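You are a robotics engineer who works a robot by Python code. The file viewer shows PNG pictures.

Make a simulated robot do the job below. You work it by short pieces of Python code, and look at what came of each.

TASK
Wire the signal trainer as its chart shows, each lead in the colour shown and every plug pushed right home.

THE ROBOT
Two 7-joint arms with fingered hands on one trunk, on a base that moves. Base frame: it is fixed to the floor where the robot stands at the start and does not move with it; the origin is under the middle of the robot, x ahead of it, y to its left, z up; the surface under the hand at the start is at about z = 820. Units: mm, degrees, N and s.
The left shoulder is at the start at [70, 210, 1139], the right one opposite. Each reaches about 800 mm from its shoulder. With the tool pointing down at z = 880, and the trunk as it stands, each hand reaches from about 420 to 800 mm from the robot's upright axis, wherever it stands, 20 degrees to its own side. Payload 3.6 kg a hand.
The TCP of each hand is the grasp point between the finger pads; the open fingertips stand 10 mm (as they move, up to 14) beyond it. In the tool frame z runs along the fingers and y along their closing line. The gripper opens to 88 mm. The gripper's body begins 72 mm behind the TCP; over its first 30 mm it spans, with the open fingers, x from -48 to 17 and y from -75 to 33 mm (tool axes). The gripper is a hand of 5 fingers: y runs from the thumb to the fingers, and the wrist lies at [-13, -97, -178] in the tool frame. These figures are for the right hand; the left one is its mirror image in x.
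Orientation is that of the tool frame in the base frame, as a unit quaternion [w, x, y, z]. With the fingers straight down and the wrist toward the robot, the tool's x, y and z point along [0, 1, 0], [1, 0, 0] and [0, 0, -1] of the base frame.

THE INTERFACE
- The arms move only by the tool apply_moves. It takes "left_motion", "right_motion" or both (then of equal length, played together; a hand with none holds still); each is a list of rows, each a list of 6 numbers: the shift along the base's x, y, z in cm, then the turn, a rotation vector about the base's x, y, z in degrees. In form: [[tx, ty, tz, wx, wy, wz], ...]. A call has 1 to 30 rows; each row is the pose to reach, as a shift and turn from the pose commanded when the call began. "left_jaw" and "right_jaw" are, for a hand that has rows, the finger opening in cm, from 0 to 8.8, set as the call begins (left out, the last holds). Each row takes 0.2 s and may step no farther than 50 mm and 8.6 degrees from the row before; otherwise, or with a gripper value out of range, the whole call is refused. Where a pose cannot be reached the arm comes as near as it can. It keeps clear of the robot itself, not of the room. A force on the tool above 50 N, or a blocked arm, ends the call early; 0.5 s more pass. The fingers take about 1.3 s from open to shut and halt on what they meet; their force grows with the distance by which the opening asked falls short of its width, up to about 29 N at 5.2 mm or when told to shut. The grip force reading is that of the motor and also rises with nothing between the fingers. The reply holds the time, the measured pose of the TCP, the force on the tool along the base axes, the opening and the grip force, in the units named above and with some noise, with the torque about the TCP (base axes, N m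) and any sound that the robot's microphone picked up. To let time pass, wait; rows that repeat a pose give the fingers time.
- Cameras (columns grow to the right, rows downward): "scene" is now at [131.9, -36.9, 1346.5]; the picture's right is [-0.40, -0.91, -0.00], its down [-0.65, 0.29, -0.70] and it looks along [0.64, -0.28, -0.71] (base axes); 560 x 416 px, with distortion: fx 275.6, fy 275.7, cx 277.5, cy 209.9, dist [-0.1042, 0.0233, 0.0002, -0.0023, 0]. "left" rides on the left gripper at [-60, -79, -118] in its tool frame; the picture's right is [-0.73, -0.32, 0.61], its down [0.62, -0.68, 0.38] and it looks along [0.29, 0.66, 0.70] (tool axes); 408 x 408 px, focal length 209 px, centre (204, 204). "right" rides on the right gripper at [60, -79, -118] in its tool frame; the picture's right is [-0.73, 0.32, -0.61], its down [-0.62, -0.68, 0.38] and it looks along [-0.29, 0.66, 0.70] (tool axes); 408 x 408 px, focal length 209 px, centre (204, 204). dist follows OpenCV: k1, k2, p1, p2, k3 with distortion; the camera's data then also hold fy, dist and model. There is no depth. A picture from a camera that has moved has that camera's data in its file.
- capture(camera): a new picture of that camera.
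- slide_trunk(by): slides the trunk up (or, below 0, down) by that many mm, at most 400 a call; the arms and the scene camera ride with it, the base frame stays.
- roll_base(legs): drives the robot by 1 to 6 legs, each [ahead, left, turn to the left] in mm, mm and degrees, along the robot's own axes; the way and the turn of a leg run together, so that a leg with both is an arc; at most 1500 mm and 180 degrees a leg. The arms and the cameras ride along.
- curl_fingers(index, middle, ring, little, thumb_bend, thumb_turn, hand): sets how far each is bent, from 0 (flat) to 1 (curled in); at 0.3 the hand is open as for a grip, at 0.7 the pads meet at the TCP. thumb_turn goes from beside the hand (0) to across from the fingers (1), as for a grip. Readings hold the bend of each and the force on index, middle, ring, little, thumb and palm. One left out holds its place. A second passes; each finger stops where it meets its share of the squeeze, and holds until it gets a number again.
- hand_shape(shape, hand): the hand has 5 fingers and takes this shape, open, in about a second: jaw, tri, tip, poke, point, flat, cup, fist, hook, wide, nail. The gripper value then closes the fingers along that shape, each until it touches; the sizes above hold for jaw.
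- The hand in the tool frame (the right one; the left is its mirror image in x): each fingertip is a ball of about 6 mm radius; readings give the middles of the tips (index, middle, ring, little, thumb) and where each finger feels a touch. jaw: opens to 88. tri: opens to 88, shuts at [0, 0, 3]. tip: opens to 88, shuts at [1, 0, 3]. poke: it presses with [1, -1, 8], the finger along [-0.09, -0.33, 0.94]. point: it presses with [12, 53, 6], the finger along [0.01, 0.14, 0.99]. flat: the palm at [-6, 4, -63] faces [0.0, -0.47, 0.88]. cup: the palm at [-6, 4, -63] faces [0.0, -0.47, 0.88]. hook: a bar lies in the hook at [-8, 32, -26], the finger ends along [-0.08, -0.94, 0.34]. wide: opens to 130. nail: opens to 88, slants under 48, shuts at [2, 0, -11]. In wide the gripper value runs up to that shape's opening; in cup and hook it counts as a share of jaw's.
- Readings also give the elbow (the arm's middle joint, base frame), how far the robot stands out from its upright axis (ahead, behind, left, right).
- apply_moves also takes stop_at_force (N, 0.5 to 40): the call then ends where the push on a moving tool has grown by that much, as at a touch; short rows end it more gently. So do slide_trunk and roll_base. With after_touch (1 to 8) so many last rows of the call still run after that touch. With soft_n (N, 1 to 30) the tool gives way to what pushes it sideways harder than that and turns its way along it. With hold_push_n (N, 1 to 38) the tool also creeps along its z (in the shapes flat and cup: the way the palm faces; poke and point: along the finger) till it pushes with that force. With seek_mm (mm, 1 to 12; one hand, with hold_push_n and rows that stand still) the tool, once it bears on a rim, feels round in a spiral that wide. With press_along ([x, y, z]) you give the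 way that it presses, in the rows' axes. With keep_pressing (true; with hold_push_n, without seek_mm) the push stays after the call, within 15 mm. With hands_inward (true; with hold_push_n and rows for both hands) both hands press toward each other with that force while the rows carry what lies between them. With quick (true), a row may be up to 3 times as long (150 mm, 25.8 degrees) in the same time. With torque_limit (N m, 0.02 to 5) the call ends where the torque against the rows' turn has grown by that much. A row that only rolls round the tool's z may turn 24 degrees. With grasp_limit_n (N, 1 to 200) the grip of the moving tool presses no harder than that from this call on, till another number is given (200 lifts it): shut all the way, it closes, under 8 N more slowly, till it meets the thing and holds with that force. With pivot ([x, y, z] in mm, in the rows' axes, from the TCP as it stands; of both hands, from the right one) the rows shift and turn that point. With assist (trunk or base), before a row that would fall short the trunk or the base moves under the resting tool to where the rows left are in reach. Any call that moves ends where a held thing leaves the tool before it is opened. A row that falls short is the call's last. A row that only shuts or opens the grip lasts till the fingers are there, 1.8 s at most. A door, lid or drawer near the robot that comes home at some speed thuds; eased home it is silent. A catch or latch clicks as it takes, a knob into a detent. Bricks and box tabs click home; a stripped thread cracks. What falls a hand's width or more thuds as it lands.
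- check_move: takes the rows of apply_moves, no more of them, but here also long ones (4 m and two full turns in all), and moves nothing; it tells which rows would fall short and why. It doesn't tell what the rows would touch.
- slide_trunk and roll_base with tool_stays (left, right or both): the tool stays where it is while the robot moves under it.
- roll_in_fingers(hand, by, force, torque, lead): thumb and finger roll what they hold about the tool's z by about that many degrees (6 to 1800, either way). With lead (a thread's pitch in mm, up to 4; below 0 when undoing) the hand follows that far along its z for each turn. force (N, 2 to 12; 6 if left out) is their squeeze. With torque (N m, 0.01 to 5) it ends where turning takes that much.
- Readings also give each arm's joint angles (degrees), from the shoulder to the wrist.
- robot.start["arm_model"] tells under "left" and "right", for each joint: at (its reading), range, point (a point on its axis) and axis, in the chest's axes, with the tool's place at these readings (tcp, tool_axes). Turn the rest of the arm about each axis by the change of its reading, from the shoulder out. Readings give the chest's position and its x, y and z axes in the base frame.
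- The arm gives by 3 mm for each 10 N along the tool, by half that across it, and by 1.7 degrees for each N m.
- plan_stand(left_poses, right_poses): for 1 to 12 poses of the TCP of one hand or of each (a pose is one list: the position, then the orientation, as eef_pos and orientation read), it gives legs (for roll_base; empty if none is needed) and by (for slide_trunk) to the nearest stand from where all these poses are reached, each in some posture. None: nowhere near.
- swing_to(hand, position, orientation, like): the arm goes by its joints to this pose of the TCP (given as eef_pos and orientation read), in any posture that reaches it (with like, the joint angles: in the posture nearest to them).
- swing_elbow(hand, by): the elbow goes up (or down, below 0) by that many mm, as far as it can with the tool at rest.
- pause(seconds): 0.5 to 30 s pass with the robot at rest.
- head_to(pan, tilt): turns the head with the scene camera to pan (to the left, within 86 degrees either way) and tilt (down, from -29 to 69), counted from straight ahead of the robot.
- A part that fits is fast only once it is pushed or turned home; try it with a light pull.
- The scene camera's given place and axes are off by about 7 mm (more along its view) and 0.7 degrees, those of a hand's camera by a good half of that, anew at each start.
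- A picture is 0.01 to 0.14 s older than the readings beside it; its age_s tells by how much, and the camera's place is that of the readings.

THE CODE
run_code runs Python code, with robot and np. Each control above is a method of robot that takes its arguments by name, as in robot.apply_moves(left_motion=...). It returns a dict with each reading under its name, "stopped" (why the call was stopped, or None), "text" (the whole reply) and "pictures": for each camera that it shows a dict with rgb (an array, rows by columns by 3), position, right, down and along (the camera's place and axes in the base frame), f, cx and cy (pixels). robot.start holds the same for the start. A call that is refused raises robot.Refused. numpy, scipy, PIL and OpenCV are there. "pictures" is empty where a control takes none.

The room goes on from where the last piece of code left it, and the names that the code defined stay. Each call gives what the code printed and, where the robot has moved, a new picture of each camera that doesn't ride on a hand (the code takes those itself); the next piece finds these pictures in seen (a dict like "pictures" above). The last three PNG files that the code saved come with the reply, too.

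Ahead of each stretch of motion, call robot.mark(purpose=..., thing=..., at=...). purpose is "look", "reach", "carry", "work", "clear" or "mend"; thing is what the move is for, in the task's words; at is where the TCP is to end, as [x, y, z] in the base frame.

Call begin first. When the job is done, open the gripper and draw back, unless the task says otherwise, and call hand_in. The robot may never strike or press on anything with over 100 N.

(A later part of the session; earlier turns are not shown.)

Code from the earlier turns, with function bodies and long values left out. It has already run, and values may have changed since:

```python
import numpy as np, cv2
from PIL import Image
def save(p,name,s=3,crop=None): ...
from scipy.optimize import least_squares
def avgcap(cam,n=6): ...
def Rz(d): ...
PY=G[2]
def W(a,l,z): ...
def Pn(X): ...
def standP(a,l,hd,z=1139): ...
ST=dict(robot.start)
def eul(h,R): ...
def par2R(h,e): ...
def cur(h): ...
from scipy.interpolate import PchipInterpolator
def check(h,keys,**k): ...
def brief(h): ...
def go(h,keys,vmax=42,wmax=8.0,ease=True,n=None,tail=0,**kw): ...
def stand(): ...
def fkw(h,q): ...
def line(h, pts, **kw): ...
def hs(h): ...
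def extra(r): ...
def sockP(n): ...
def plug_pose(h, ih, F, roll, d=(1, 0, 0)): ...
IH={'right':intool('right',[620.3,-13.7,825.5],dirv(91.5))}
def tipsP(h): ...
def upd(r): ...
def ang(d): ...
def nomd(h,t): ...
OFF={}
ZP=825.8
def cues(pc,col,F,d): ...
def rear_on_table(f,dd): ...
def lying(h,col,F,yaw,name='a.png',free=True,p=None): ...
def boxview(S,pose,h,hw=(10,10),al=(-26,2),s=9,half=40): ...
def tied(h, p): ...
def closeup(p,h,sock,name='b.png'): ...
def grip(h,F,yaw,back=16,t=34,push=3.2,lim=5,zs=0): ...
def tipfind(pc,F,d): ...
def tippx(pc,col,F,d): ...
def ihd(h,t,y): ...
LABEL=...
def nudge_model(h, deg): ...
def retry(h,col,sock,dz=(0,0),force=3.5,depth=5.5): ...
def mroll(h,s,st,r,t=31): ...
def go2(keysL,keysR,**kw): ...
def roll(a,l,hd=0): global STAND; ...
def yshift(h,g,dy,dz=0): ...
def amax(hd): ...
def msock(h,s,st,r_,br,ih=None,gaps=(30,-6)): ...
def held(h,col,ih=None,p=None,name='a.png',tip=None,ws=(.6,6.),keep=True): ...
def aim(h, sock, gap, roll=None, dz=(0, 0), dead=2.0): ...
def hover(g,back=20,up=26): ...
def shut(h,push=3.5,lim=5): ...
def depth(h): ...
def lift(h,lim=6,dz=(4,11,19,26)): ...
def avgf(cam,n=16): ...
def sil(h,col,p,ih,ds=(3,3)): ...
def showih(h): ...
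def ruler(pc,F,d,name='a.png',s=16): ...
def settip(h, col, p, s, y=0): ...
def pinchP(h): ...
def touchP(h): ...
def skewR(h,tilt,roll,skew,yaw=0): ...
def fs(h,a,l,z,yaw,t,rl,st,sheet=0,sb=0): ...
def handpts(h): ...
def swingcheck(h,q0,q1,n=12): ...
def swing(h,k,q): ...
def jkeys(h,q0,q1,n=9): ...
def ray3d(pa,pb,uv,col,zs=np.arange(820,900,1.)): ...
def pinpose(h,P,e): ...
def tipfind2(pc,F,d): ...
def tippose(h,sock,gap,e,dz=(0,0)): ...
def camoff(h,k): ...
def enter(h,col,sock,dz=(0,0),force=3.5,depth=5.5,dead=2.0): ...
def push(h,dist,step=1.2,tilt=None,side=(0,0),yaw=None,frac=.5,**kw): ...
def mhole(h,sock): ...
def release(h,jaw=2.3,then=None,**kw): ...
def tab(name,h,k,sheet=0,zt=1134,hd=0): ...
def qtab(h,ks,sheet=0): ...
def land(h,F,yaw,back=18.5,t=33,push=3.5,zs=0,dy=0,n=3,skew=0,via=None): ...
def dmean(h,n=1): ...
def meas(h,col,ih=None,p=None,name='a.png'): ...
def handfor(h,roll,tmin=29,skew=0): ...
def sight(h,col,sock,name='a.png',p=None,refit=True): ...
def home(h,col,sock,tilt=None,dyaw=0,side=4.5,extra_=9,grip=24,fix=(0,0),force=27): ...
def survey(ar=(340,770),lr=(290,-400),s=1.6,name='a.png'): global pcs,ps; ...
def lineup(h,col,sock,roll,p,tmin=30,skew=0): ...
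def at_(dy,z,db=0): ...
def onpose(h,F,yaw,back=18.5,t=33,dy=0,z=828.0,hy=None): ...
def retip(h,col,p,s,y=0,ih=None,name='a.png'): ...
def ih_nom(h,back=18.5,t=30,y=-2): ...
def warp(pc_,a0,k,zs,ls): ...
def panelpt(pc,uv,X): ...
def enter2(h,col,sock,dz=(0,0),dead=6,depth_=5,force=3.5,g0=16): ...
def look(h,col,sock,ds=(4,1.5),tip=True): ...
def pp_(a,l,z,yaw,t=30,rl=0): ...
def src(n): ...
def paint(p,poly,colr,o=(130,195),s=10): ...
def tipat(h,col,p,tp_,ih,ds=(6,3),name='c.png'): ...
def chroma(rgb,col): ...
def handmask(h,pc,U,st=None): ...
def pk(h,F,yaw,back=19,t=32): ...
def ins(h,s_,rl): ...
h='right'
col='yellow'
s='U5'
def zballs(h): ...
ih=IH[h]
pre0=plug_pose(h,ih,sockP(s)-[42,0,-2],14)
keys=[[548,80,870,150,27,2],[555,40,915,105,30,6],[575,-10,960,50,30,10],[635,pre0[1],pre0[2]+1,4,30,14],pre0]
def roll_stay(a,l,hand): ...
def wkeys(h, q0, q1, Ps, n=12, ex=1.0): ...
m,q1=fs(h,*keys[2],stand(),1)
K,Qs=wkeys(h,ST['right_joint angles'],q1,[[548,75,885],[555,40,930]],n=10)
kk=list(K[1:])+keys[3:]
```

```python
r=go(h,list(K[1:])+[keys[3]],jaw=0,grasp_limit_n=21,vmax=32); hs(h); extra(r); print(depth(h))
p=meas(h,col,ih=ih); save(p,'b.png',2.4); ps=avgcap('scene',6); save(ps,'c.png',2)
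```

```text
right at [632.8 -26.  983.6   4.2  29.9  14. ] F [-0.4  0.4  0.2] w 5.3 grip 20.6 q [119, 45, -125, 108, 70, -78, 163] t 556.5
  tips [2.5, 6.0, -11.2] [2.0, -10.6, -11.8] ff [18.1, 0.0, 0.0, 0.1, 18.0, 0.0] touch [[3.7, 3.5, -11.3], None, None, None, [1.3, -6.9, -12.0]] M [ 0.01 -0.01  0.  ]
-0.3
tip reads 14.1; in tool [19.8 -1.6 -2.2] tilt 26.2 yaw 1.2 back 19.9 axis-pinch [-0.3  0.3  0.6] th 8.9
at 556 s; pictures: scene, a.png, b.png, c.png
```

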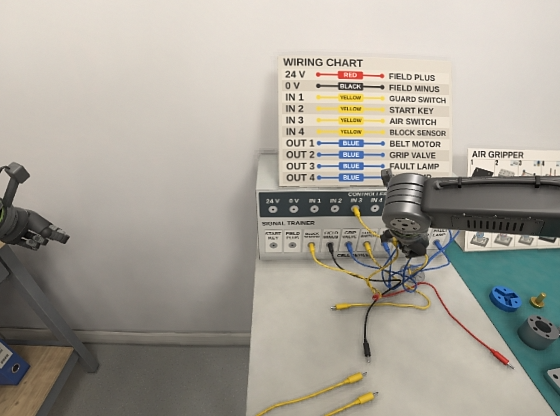

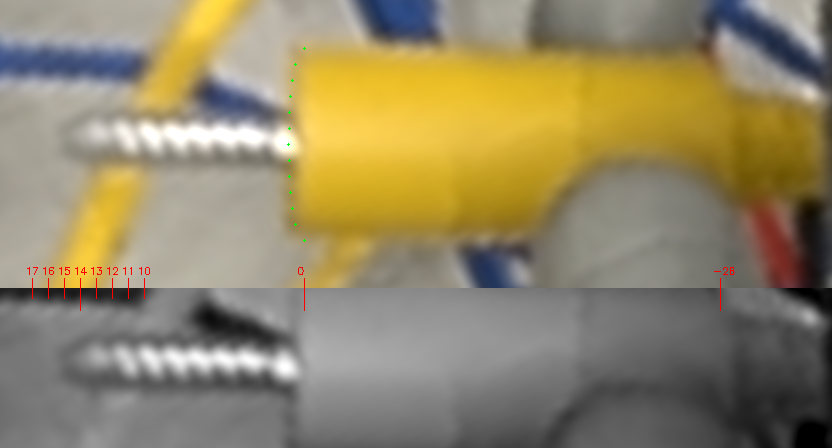

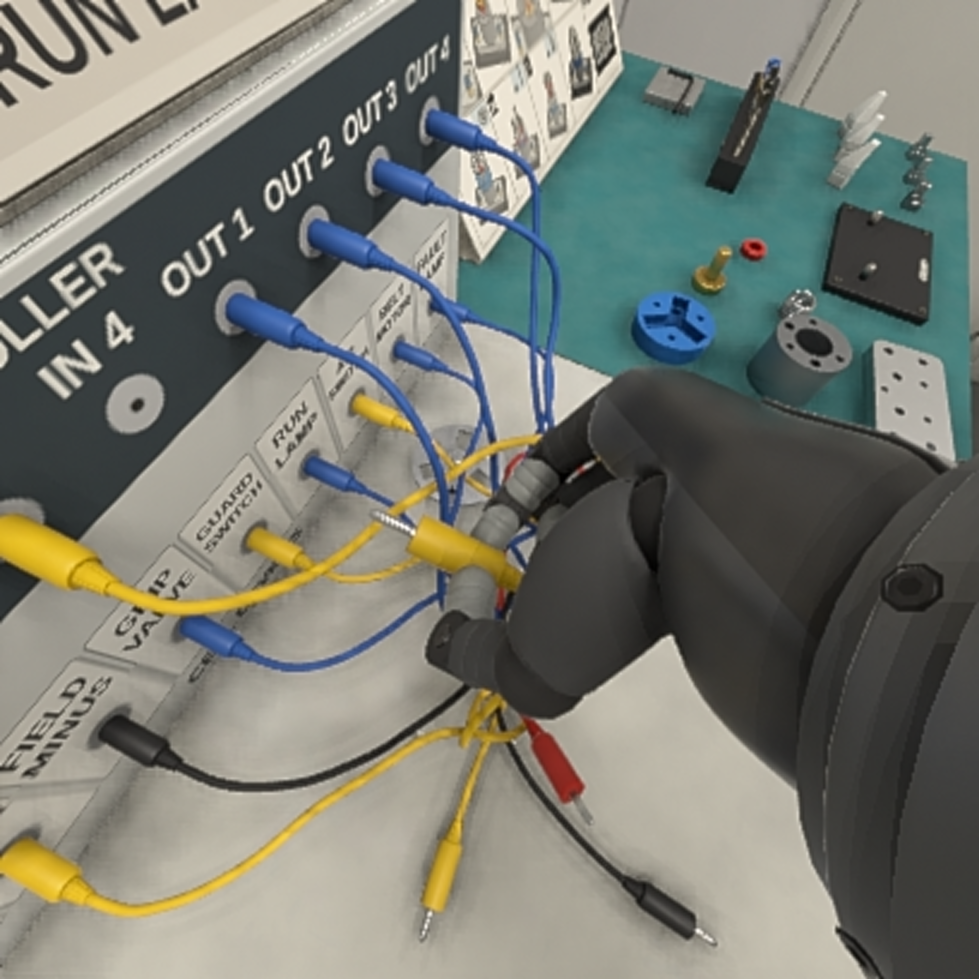

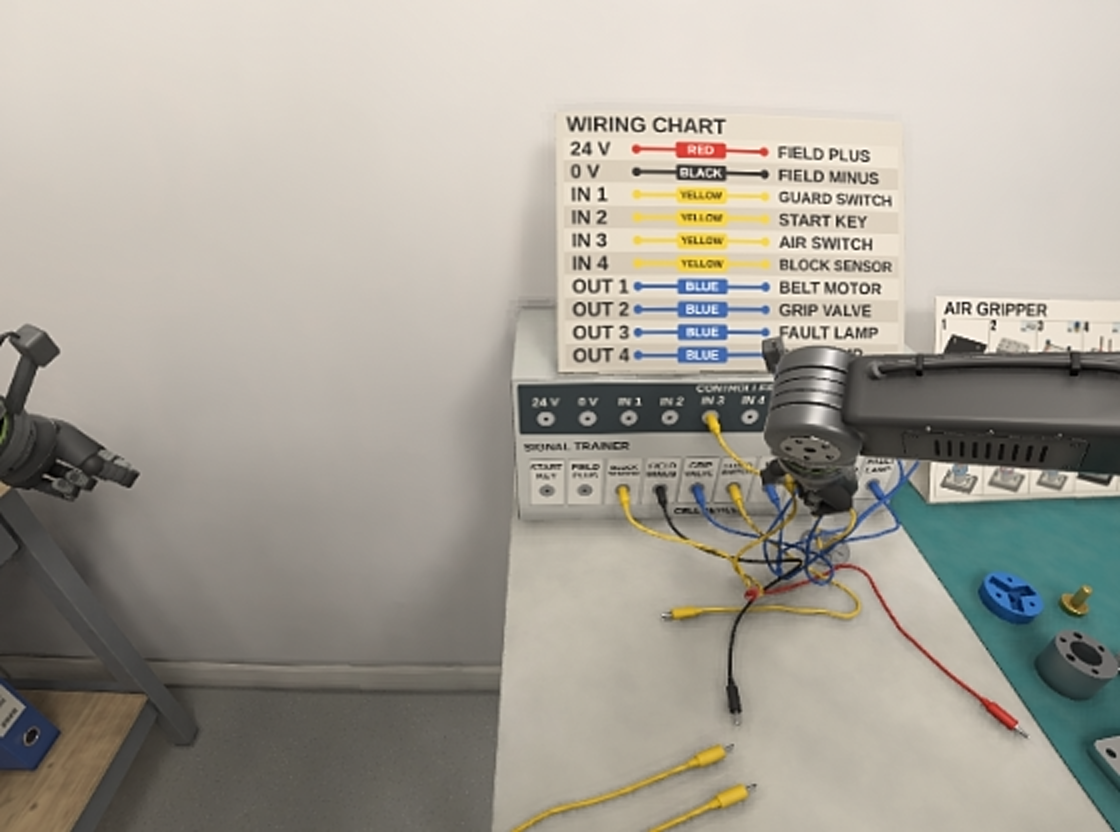

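```python
p=avgcap(h,10); ps=avgcap('scene',16)
Image.fromarray(cv2.resize(p['rgb'][265:355,165:265],None,fx=10,fy=10,interpolation=cv2.INTER_CUBIC)).save('a.png')
Image.fromarray(cv2.resize(ps['rgb'][230:320,330:440],None,fx=9,fy=9,interpolation=cv2.INTER_CUBIC)).save('b.png')
pl=avgcap('left',6); save(pl,'c.png',2.4)
```

```text
at 556 s; pictures: a.png, b.png, c.png
```

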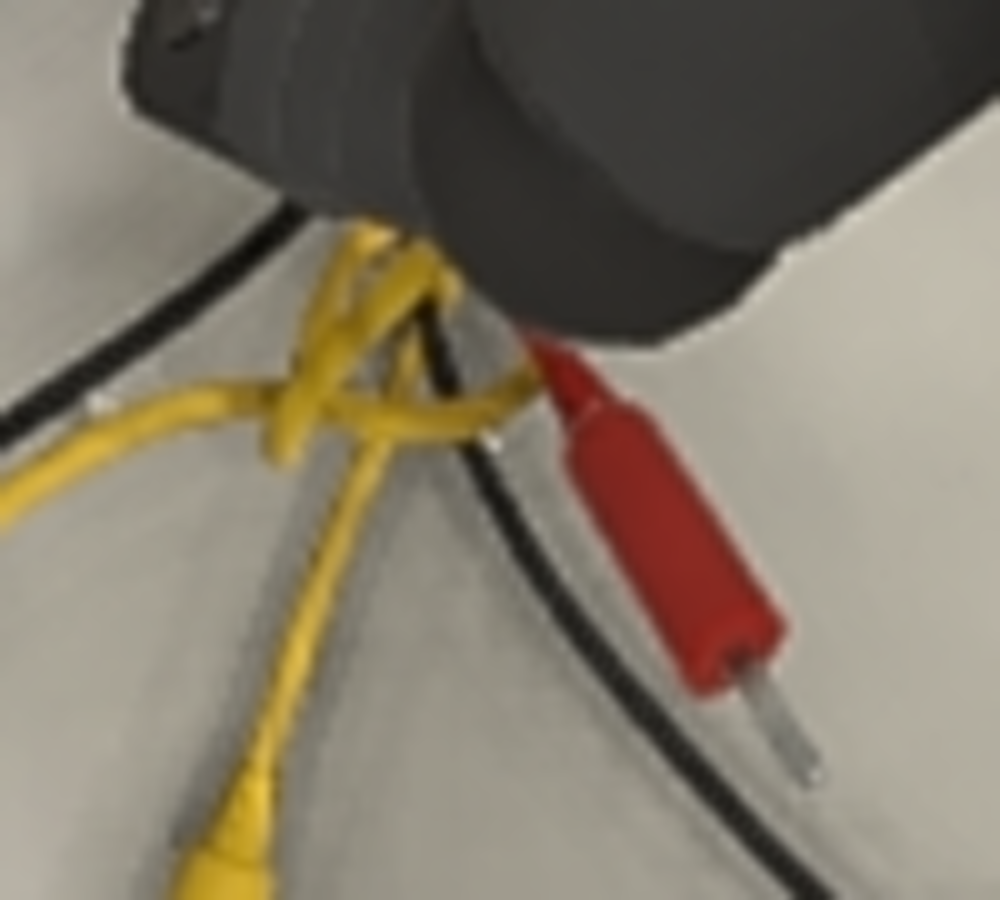

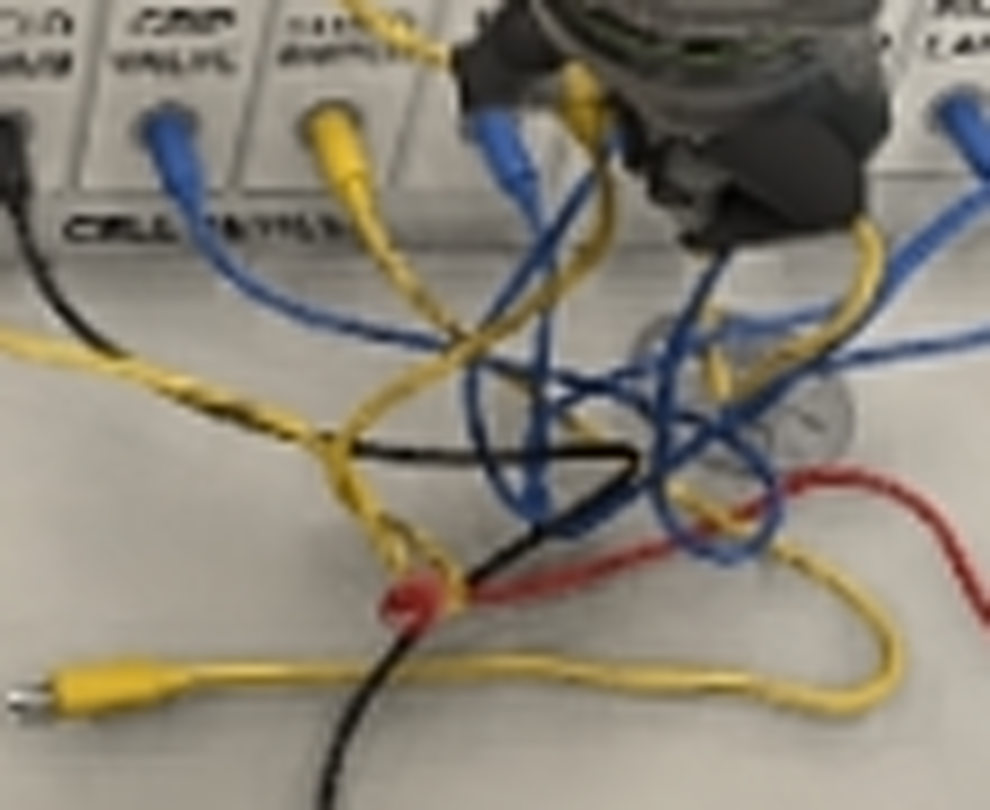

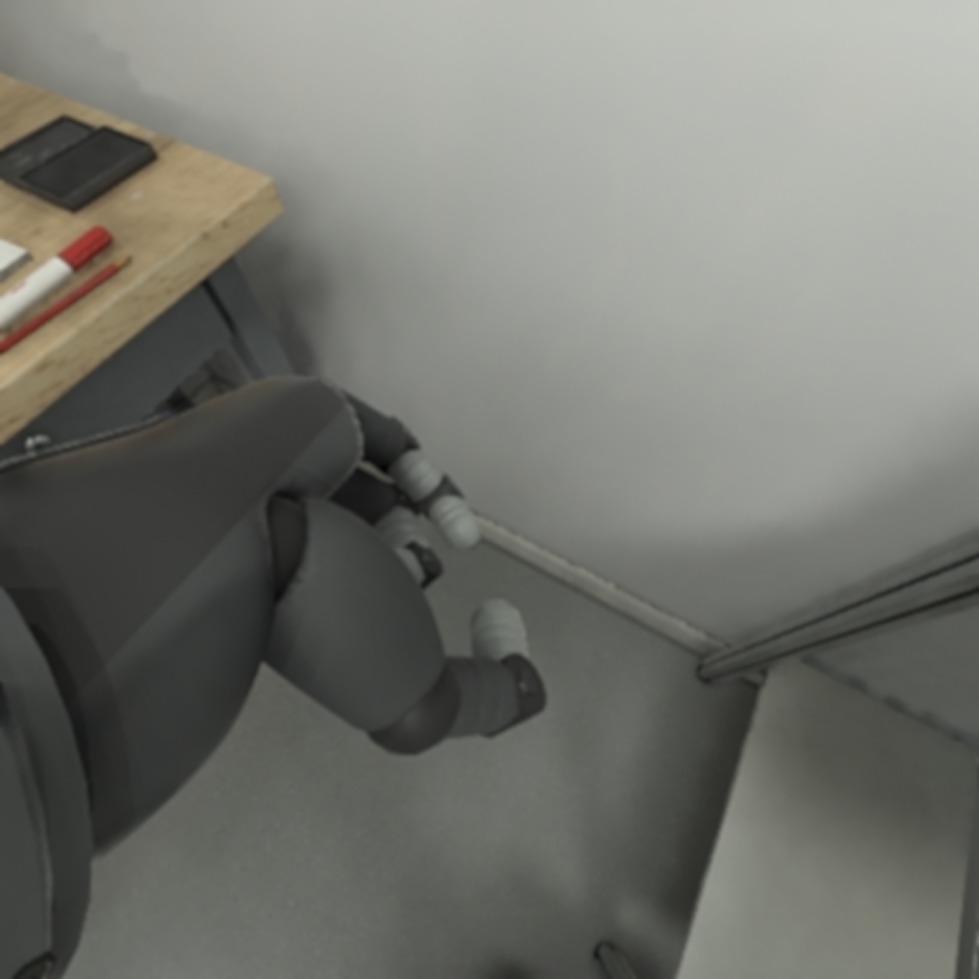

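```python
settip(h,col,p,14.0,0) if False else None
pc,F_,d_=sil(h,col,p,(IH[h][0],ihd(h,26,0)),ds=(3,3)); showih(h); s_=tipfind2(pc,F_,d_); print(s_)
e=handfor(h,14,30,0); k0=tippose(h,s,45,e,dz=(0,1.5)); k=tippose(h,s,23,e); print(k.round(1),ang(par2R(h,e)@IH[h][1]))
r=check(h,[k0,k,k+[28,0,0,0,0,0]],vmax=20)
ih=IH[h]
if 'every row' in r['text']:
    r=go(h,[k0,k],vmax=20); hs(h); p=meas(h,col,ih=ih,name='c.png'); _=sight(h,col,s,p=p,refit=False); closeup(p,h,s)
```

```text
in tool [19.9 -1.7 -2.4] tilt 24.8 yaw 0.9 back 19.9 axis-pinch [-0.4  0.3  0.8] th 7.6
11.64999999999997
[715.2 -26.  975.    0.9  29.   14.1] [-1.   3.9]
7 rows: every row is in reach
right fingertips at the last pose, as now bent (base frame): [[705.0, -232.0, 984.0], [678.0, -225.0, 1013.0], [665.0, -218.0, 1012.0], [655.0, -214.0, 1011.0], [708.0, -216.0, 988.0]]
right at [715.9 -25.5 974.8   0.9  28.9  14. ] F [ 1.2  0.2 -0.1] w 5.3 grip 21.3 q [111, 34, -123, 84, 74, -74, 154] t 558.1
  tips [2.5, 6.0, -11.2] [2.0, -10.6, -11.8] ff [18.1, 0.0, 0.0, 0.0, 18.0, 0.0] touch [[3.4, 3.8, -11.1], None, None, None, [2.3, -7.0, -12.0]] M [-0.01 -0.    0.  ]
Traceback (most recent call last):
  File "code252", line 7, in <module>
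    r=go(h,[k0,k],vmax=20); hs(h); p=meas(h,col,ih=ih,name='c.png'); _=sight(h,col,s,p=p,refit=False); closeup(p,h,s)
                                     ~~~~^^^^^^^^^^^^^^^^^^^^^^^^^^
  File "code138", line 6, in meas
    pc,F,d=sil(h,col,p,ih); s_=tipfind2(pc,F,d); print('tip reads %.1f'%s_,end='; '); settip(h,col,p,s_,0); pp,R=tcp(h); ruler(pc,pp+R@IH[h][0],R@IH[h][1],name); return p
                               ~~~~~~~~^^^^^^^^
  File "code124", line 4, in tipfind2
    thr=max(nz*2.2,nz+5,.22*ref); k=np.where((e>thr)&(ss<20.5))[0]; i=k[-1]
                                                                      ~^^^^
IndexError: index -1 is out of bounds for axis 0 with size 0
at 558 s; pictures: scene
```

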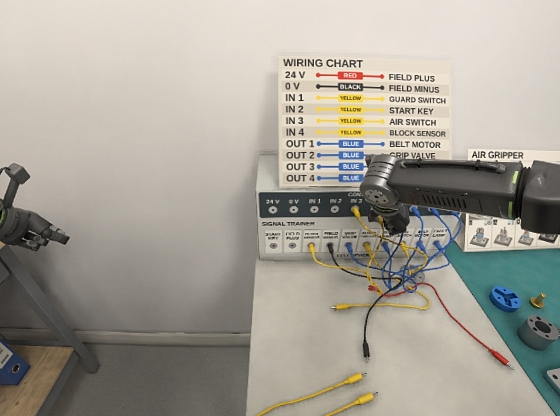

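```python
def look2(h,col,sock,ih=None,ds=(4,2.5)):
    p=avgcap(h,6); pc,F,d=sil(h,col,p,ih or IH[h],ds=ds); showih(h); _=sight(h,col,sock,p=p,refit=False); ruler(pc,F,d,'c.png'); closeup(p,h,sock); print('pinch-axis',(pinchP(h)-sockP(sock)-OFF[h]).round(1),'depth',depth(h)); return p
p=look2(h,col,s,ih)
```

```text
in tool [20.  -2.  -2.5] tilt 24.4 yaw -0.1 back 19.9 axis-pinch [-0.3  0.3  0.8] th 6.7
sockets ['U5'] off [ 0.1  0.4 -0.1] dir [-0.1  4.4]
   tip-socket [-7.5  0.2 -1.1]  face-socket [-21.5   0.2  -2.2] camera off panel 49
pinch-axis [-41.4   0.4  -2.9] depth -0.4
at 558 s; pictures: a.png, c.png, b.png
```

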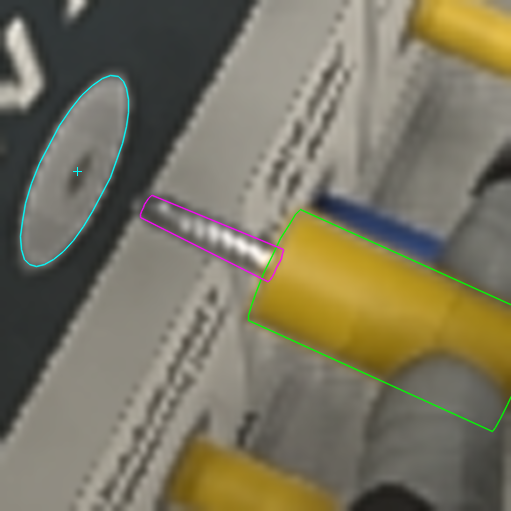

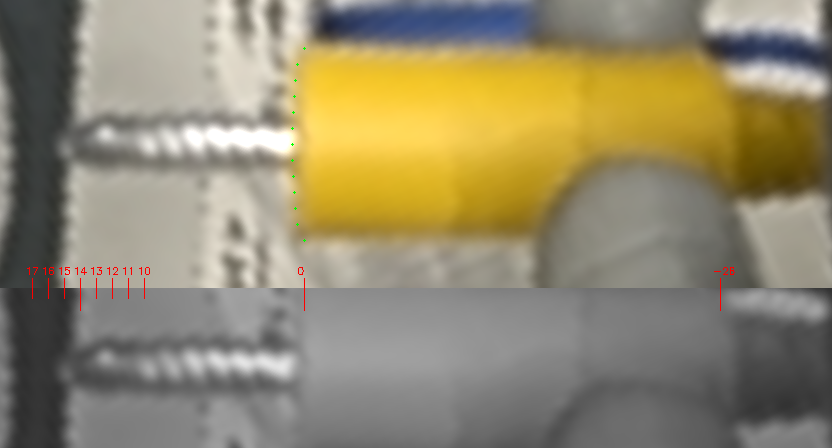

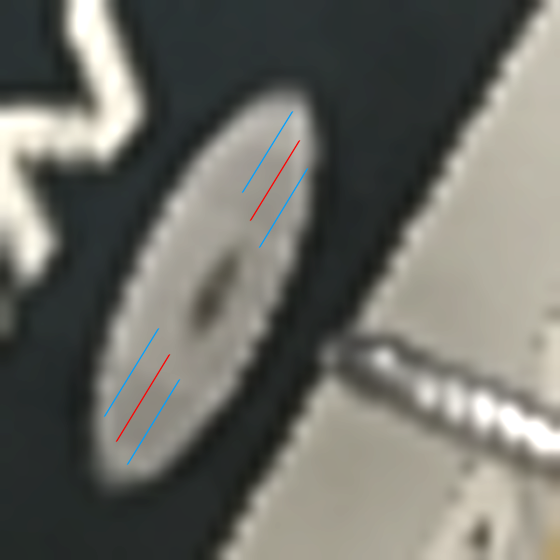

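```python
settip(h,col,p,14.9,0); _=sight(h,col,s,p=p,refit=False,name=None)
a=aim(h,s,16.5,dead=4); print(a.round(1),camoff(h,a)); qtab(h,[a],1)
robot.mark(purpose='work',thing='yellow plug into '+LABEL[s],at=list(W(*aim(h,s,0)[:3])))
p=enter2(h,col,s,(0,0),dead=4.5,g0=16.5)
```

```text
in tool [20.9 -3.  -3.7] tilt 20.4 yaw -2.8 back 20.2 axis-pinch [-0.3  0.3  0.7] th 2.1
sockets ['U5'] off [ 0.1  0.4 -0.1] dir [1.6 9. ]
   tip-socket [-7.5  1.2  1.7]  face-socket [-21.3   0.8  -0.5] camera off panel 49
[719.6 -26.2 975.9  -1.2  23.7  14. ] 25.80100050691351
[720. -26. 976.  -1.  24.  14.] 11 [ 115.   27. -132.   76.   88.  -70.  148.]
right at [725.1 -26.4 976.3  -1.2  24.3  14. ] F [-3.5  0.2  0.5] w 5.6 grip 20.6 q [109, 30, -121, 75, 80, -77, 147] t 560.5
  tips [2.5, 6.0, -11.2] [2.0, -10.6, -11.8] ff [18.3, 0.0, 0.0, 0.0, 18.1, 0.0] touch [[3.2, 3.2, -11.7], None, None, None, [2.6, -7.1, -11.9]] M [ 0.03 -0.04  0.02]
in tool [20.4 -3.2 -3.9] tilt 20.5 yaw -3.6 back 19.7 axis-pinch [-0.3  0.3  0.7] th 1.6
sockets [] off [ 0.1  0.4 -0.1] dir [1.4 4.5]
   tip-socket [2.3 0.2 0.7]  face-socket [-11.6  -0.2  -0.4] camera off panel 27
pinch-axis [-31.3  -0.6  -1.1] depth -0.6
at 561 s; pictures: scene, a.png, b.png
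```

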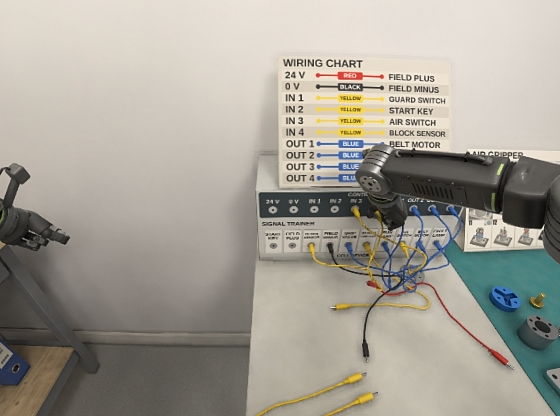

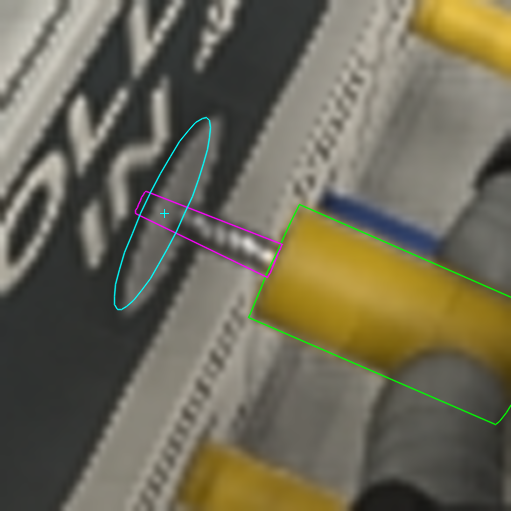

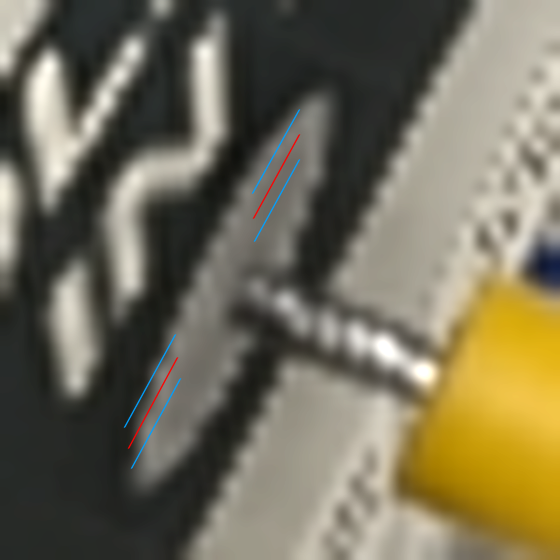

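```python
ok=home(h,col,s,tilt=26,dyaw=-1,fix=(.3,1.3)); print(ok)
```

```text
right at [741.  -25.2 978.1  -2.6  26.1  13.9] F [-17.9  -4.    0.1] w 5.4 grip 24.5 q [107, 27, -120, 69, 79, -77, 147] t 563.3
  tips [2.9, 9.1, -10.7] [-0.7, -9.0, -12.7] ff [24.9, 0.0, 0.0, 0.0, 21.4, 0.1] touch [[3.2, 5.9, -9.5], None, None, None, [-1.2, -6.1, -12.5]] M [ 0.07 -0.19 -0.11]
  > heard: snap
M at hole [ 30.  10. -40.]
moved in hand [-4.9  2.6  0.4] 4.5 deg sockets [] off [ 0.1  0.4 -0.1] dir [0.7 1.9]
   tip-socket [13.6 -1.  -0.7]  face-socket [-0.4 -1.1 -1.1] camera off panel 14
pinch-axis [-16.9  -1.4  -0.3] 0.6
True
at 563 s; pictures: scene, a.png, b.png
```

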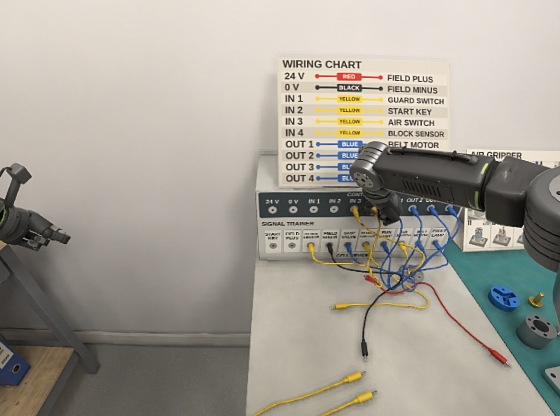

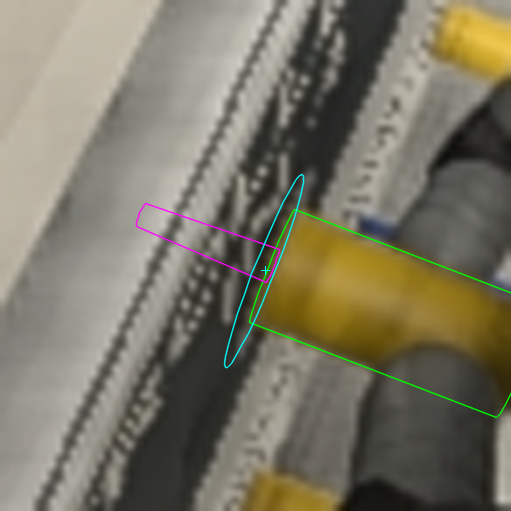

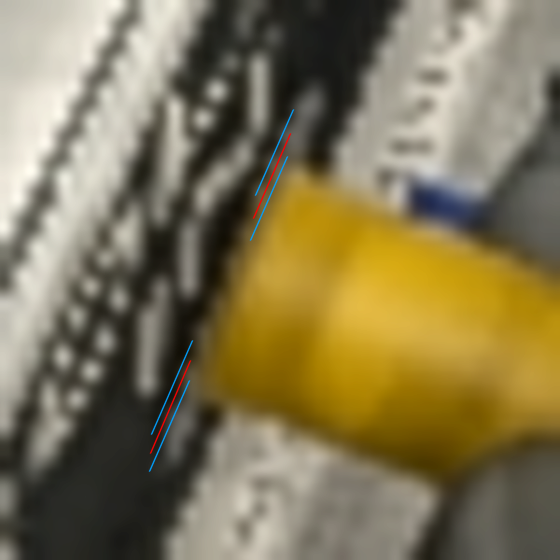

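```python
survey(ar=(340,720),lr=(290,-300),s=1.9,name='a.png')
BL=(-350,-300,-250,-200,-150,-100,-50,0,50)
print(BL)
for sh in (0,1): tab('R2 right sh%d'%sh,'right',pk('right',[436,-246],207),sh)
for sh in (0,1): tab('R2 left sh%d'%sh,'left',pk('left',[436,-246],-153),sh)
for nm,F_,y_ in (('G1',[435,58],-75),('G2',[398,47],-77)):
    print(nm); qtab('left',pk('left',F_,y_),0)
qtab('left',ins('left','L0',25),0); print(cur('left'))
```

```text
(-350, -300, -250, -200, -150, -100, -50, 0, 50)
R2 right sh0 [-5, -5, -6, -10, -10, -9, -8, -8, -7]
R2 right sh1 [4, 8, 9, 9, 8, 6, 3, 0, -3]
R2 left sh0 [-4, -4, -1, 2, 5, 7, 8, 5, 1]
R2 left sh1 [34, 38, 39, 42, 45, 39, 30, 20, 10]
G1
[433.  73. 818. -75.  32.   0.] 8 [  98.  -15. -130.  111. -146.   73.   -2.]
[428.  92. 860. -75.  32.   0.] 9 [ 109.  -14. -129.  120. -141.   71.    3.]
G2
[397.  62. 818. -77.  32.   0.] 3 [  99.  -20. -130.  114. -145.   76.    1.]
[392.  81. 860. -77.  32.   0.] 6 [ 108.  -17. -126.  122. -141.   75.    4.]
[696. 219. 864.   2.  30.  25.] 17 [ 100.   -4. -130.   64.  -91.   64.   -1.]
[744. 219. 864.   2.  30.  25.] 14 [  92.   -9. -126.   41.  -90.   66.  -16.]
[ 588.66  610.31 1040.4   -40.36   34.05   14.95]
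at 563 s; pictures: a.png
```

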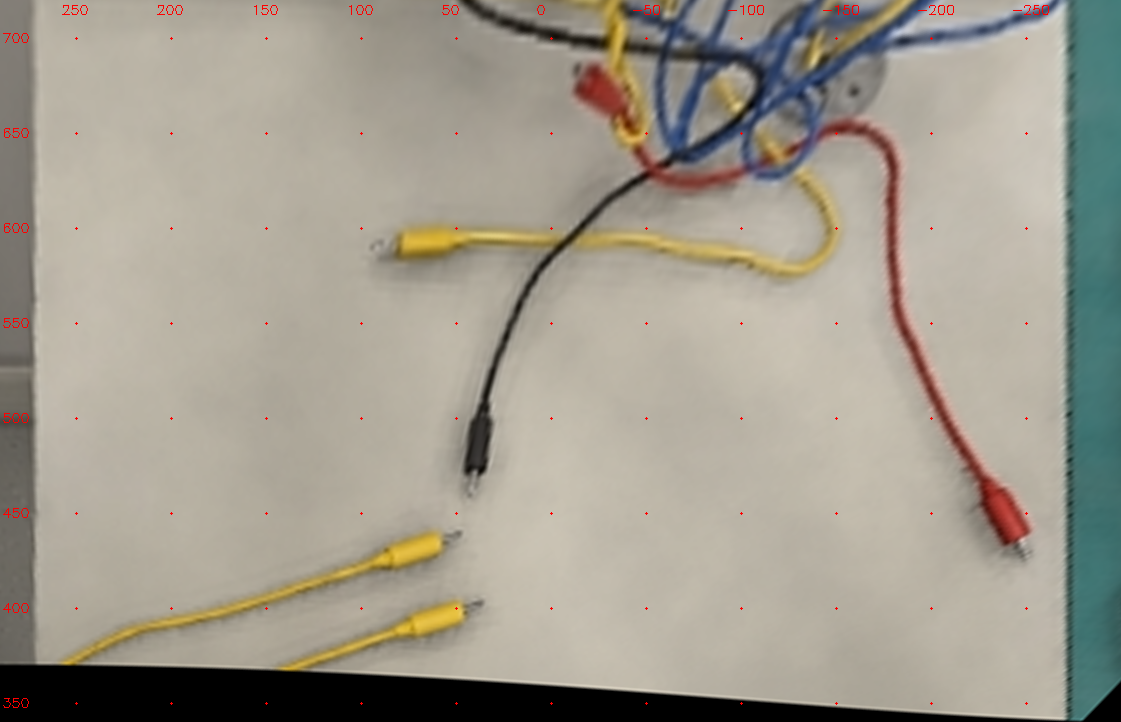

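```python
for a_ in (64,45,25):
    for l_ in (120,160,200):
        st=standP(a_,l_,0,1137)
        print(a_,l_,[round(min(fs('left',*kk,st,0)[0] for kk in P_)) for P_ in (pk('left',[398,47],-77,t=31),ins('left','L0',25),ins('left','L0',14))])
print(stand())
```

```text
64 120 [4, 18, 12]
64 160 [5, 18, 11]
64 200 [4, 17, 10]
45 120 [6, 18, 13]
45 160 [9, 18, 11]
45 200 [7, 16, -1]
25 120 [6, 19, 14]
25 160 [11, 13, -99]
25 200 [9, -99, -99]
(119.6, 203.9, np.float64(-16.11696555794365), 1138.0)
at 563 s; pictures: none, as the robot has not moved
```

```python
h='right'; keys=[[670,-40,1025,3,28,14],[600,-130,1035,25,30,12]]
qtab(h,keys,1); r=check(h,[cur(h)+[-24,5,30,0,0,0]]+keys)
if 'every row' in r['text']:
    r=release(h,jaw=2.1,then=keys)
    h='left'; col='yellow'; F,yw=np.array([398,47.,ZP]),-77
    g,hv=pk(h,F,yw,back=19,t=31)
    robot.mark(purpose='reach',thing='yellow lead for START KEY, first plug',at=list(W(*g[:3])))
    r=roll(45,155)
    keys=[[500,300,960,-62,32,8],hv+[8,30,25,0,0,0],hv]; qtab(h,keys); r=check(h,keys)
    if 'every row' in r['text']:
        r=go(h,keys,jaw=1.8); p=avgcap(h,5); save(p,'b.png',2.4); F,yw=lying(h,col,F,yw,p=p,free=False)
```

```text
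[ 670  -40 1025    3   28   14] 10 [ 127.   37. -134.   94.   83.  -71.  152.]
[ 600 -130 1035   25   30   12] 13 [ 134.   69. -131.  111.   70.  -68.  121.]
7 rows: every row is in reach
right fingertips at the last pose, as now bent (base frame): [[549.0, -295.0, 1043.0], [521.0, -297.0, 1073.0], [506.0, -297.0, 1072.0], [495.0, -297.0, 1071.0], [542.0, -280.0, 1048.0]]
right at [738.6 -25.3 978.9  -2.4  26.   13.9] F [-2.  -1.3  2.6] w 5.4 grip 23.8 q [109, 28, -122, 71, 80, -76, 148] t 564.3
right at [ 600.5 -128.4 1034.4   25.2   30.    12.2] F [-0.2  0.3  0.8] w 21.3 grip 0.0 q [133, 70, -129, 113, 70, -70, 122] t 568.2
base [  44.4  153.7 1137.3] -0.5
left at [ 570.8  535.9 1040.7  -40.3   34.    15.1] F [-0.5  0.2  0.5] w 21.5 grip 0.1 q [133, 82, -125, 109, -101, 63, -85] t 570.1
right at [ 580.5 -201.9 1034.7   25.2   30.1   12.2] F [0.7 0.6 0. ] w 21.3 grip 0.0 q [133, 70, -129, 113, 70, -70, 122] t 570.1
[500 300 960 -62  32   8] 6 [  81.   65.  -85.  138. -132.   72.  -60.]
[400. 112. 885. -77.  31.   0.] 5 [ 122.   -6. -138.  139.   30.  -67. -167.]
[392.  82. 860. -77.  31.   0.] 10 [ 115.  -11. -136.  133. -148.   71.   12.]
14 rows: every row is in reach
left fingertips at the last pose, as now bent (base frame): [[417.0, -23.0, 870.0], [398.0, 0.0, 889.0], [396.0, 16.0, 889.0], [396.0, 27.0, 888.0], [383.0, -21.0, 871.0]]
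left at [392.3  82.7 858.1 -77.1  31.2  -0.1] F [ 0.4  0.4 -0.6] w 17.4 grip 0.1 q [101, 1, -129, 134, -153, 82, -4] t 573.5
flat fit [400.2  48.2 825.8] [-71.9  -0. ] 0.092 -0.12
at 574 s; pictures: scene, b.png, a.png
```

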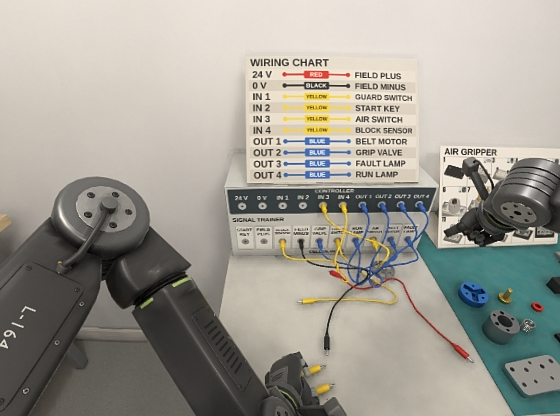

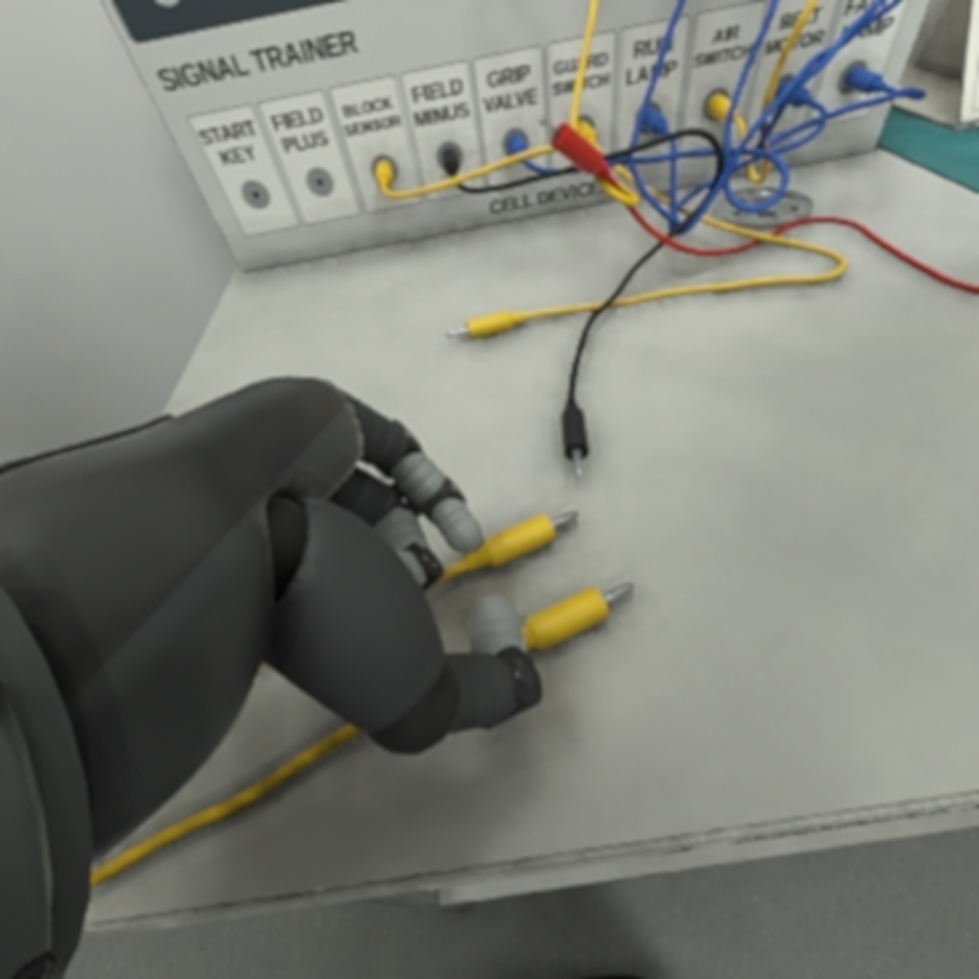

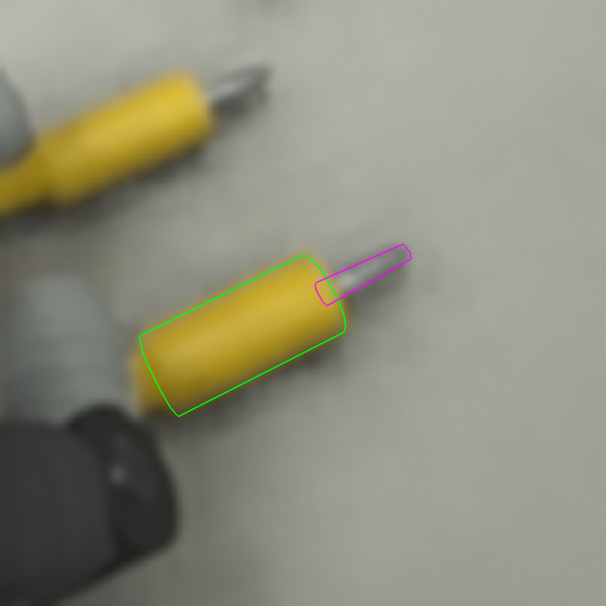

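```python
s='L0'
g=onpose(h,F,yw,back=19,t=31,z=827,hy=yw); qtab(h,[g]); r=check(h,[g],vmax=9)
if 'every row' in r['text']:
    zb=land(h,F,yw,back=19,t=31,skew=0); print(zb)
    if zb<828.9:
        shut(h); robot.mark(purpose='carry',thing='yellow plug to START KEY',at=list(W(*(sockP(s)-[45,0,0])))); lift(h,lim=6,dz=(4,11,18))
        ih=ih_nom(h,19,31,-2); p=meas(h,col,ih=ih); save(p,'b.png',2.4)
    else:
        p=avgcap(h,5); save(p,'b.png',2.4)
```

```text
[398.  64. 816. -72.  31.  -2.] 5 [ 105.  -18. -139.  124.   33.  -76. -165.]
7 rows: every row is in reach
left fingertips at the last pose, as now bent (base frame): [[415.0, -42.0, 828.0], [396.0, -20.0, 847.0], [392.0, -5.0, 846.0], [390.0, 6.0, 847.0], [384.0, -43.0, 828.0]]
left at [396.8  61.6 820.2 -71.8  31.1  -1.7] F [-1.3 -1.1  3.3] w 17.3 grip 0.1 q [101, -12, -135, 125, -149, 82, 8] t 575.3
left at [397.3  62.3 818.1 -71.8  31.   -1.5] F [ 0.4  0.3 -0.3] w 18.3 grip 0.0 q [101, -12, -135, 125, -149, 81, 8] t 576.1
  tips [-2.6, 15.0, -10.0] [-2.7, -16.1, -11.9] ff [0.1, 0.0, 0.0, 0.1, 0.0, 0.1] touch None M [-0.02 -0.01 -0.01]
  ballsP [array([410.3,  69.7, 828.4]), array([380.5,  60.8, 829.3])] touchP []
829.2534850278548
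at 576 s; pictures: scene, b.png
```

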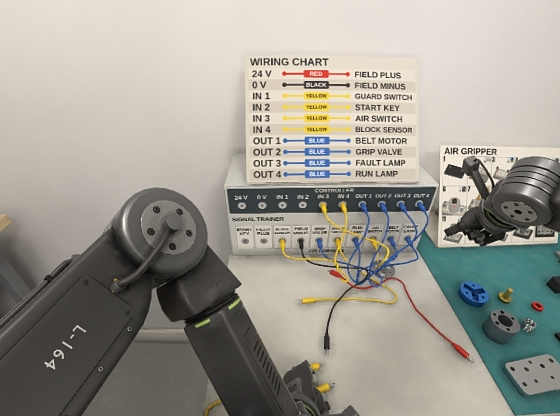

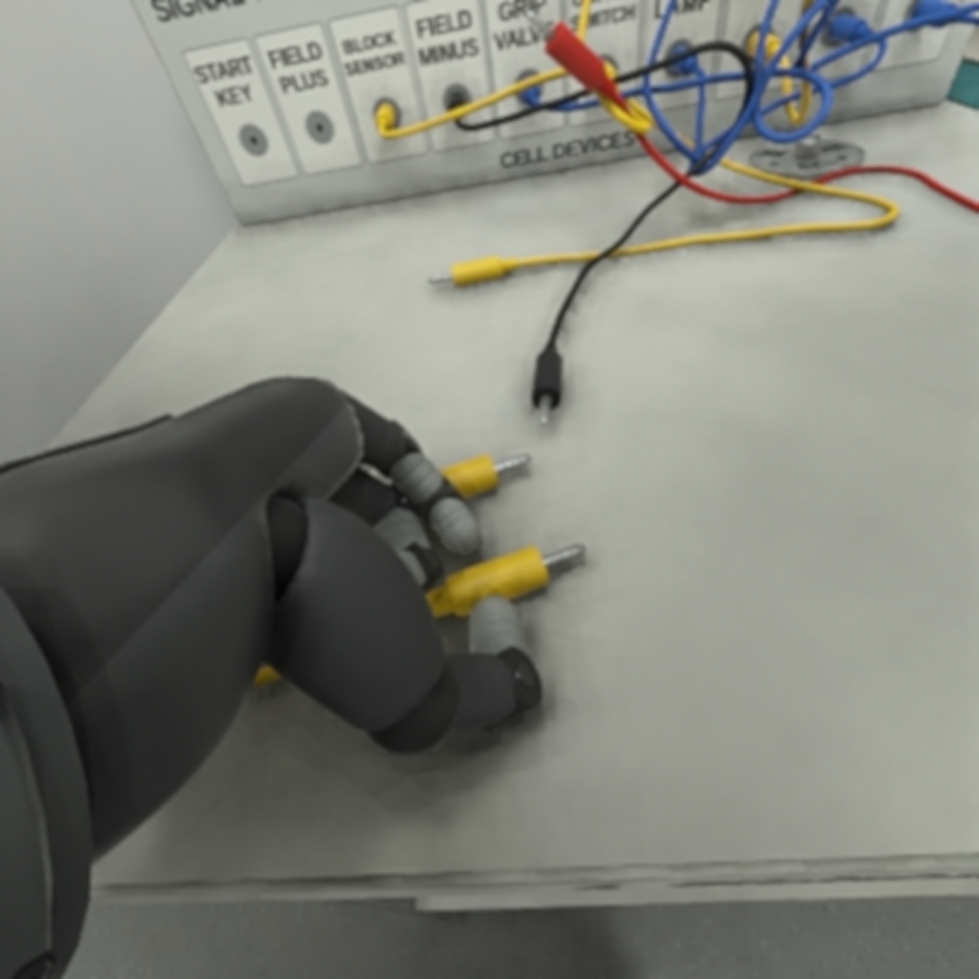

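```python
r=line(h,[cur(h)-[0,0,1,0,0,0]]*2,hold_push_n=3.5,press_along=[0,0,-1]); tipsP(h)
shut(h); robot.mark(purpose='carry',thing='yellow plug to START KEY',at=list(W(*(sockP(s)-[45,0,0])))); lift(h,lim=6,dz=(4,11,18))
ih=ih_nom(h,19,31,-2); p=meas(h,col,ih=ih); save(p,'b.png',2.4)
```

```text
left at [397.4  63.1 815.8 -71.8  31.   -1.5] F [-0.1  0.8  4.1] w 18.5 grip 0.0 q [100, -12, -135, 124, -149, 81, 8] t 576.9
  ballsP [array([410.4,  70.5, 826.1]), array([381.9,  62.7, 826.4])] touchP [array([379.2,  61.7, 819.9])]
left at [397.7  62.  815.8 -71.8  30.9  -1.5] F [-0.4  0.1  2. ] w 8.0 grip 3.1 q [100, -12, -135, 124, -149, 81, 8] t 578.3
  tips [-3.0, 7.7, -10.5] [-1.9, -12.8, -12.3] ff [3.3, 0.0, 0.1, 0.0, 5.5, 0.1] touch [[-2.7, 3.6, -11.2], None, None, None, [-0.4, -11.1, -9.7]] M [ 0.02  0.04 -0.01]
  ballsP [array([403.8,  67. , 826.5]), array([383.8,  62.4, 827. ])] touchP [array([399.7,  66.3, 826.9]), array([385.5,  62.9, 824. ])]
left at [398.7  62.4 832.9 -71.8  30.9  -1.5] F [ 0.  -0.4  0.4] w 8.0 grip 2.6 q [103, -11, -133, 126, -147, 81, 7] t 579.6
  tips [-3.3, 8.2, -10.1] [-1.9, -12.8, -12.3] ff [2.4, 0.0, 0.0, 0.1, 2.5, 0.1] touch [[-2.8, 4.0, -10.8], None, None, None, [-1.5, -7.7, -10.6]] M [-0.05 -0.   -0.01]
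  shallow by 0.7
tip reads 14.2; in tool [-17.6  -2.5  -2.6] tilt 30.4 yaw -1.8 back 17.3 axis-pinch [-0.1  0.3 -0.1] th 7.6
at 580 s; pictures: scene, a.png, b.png
```

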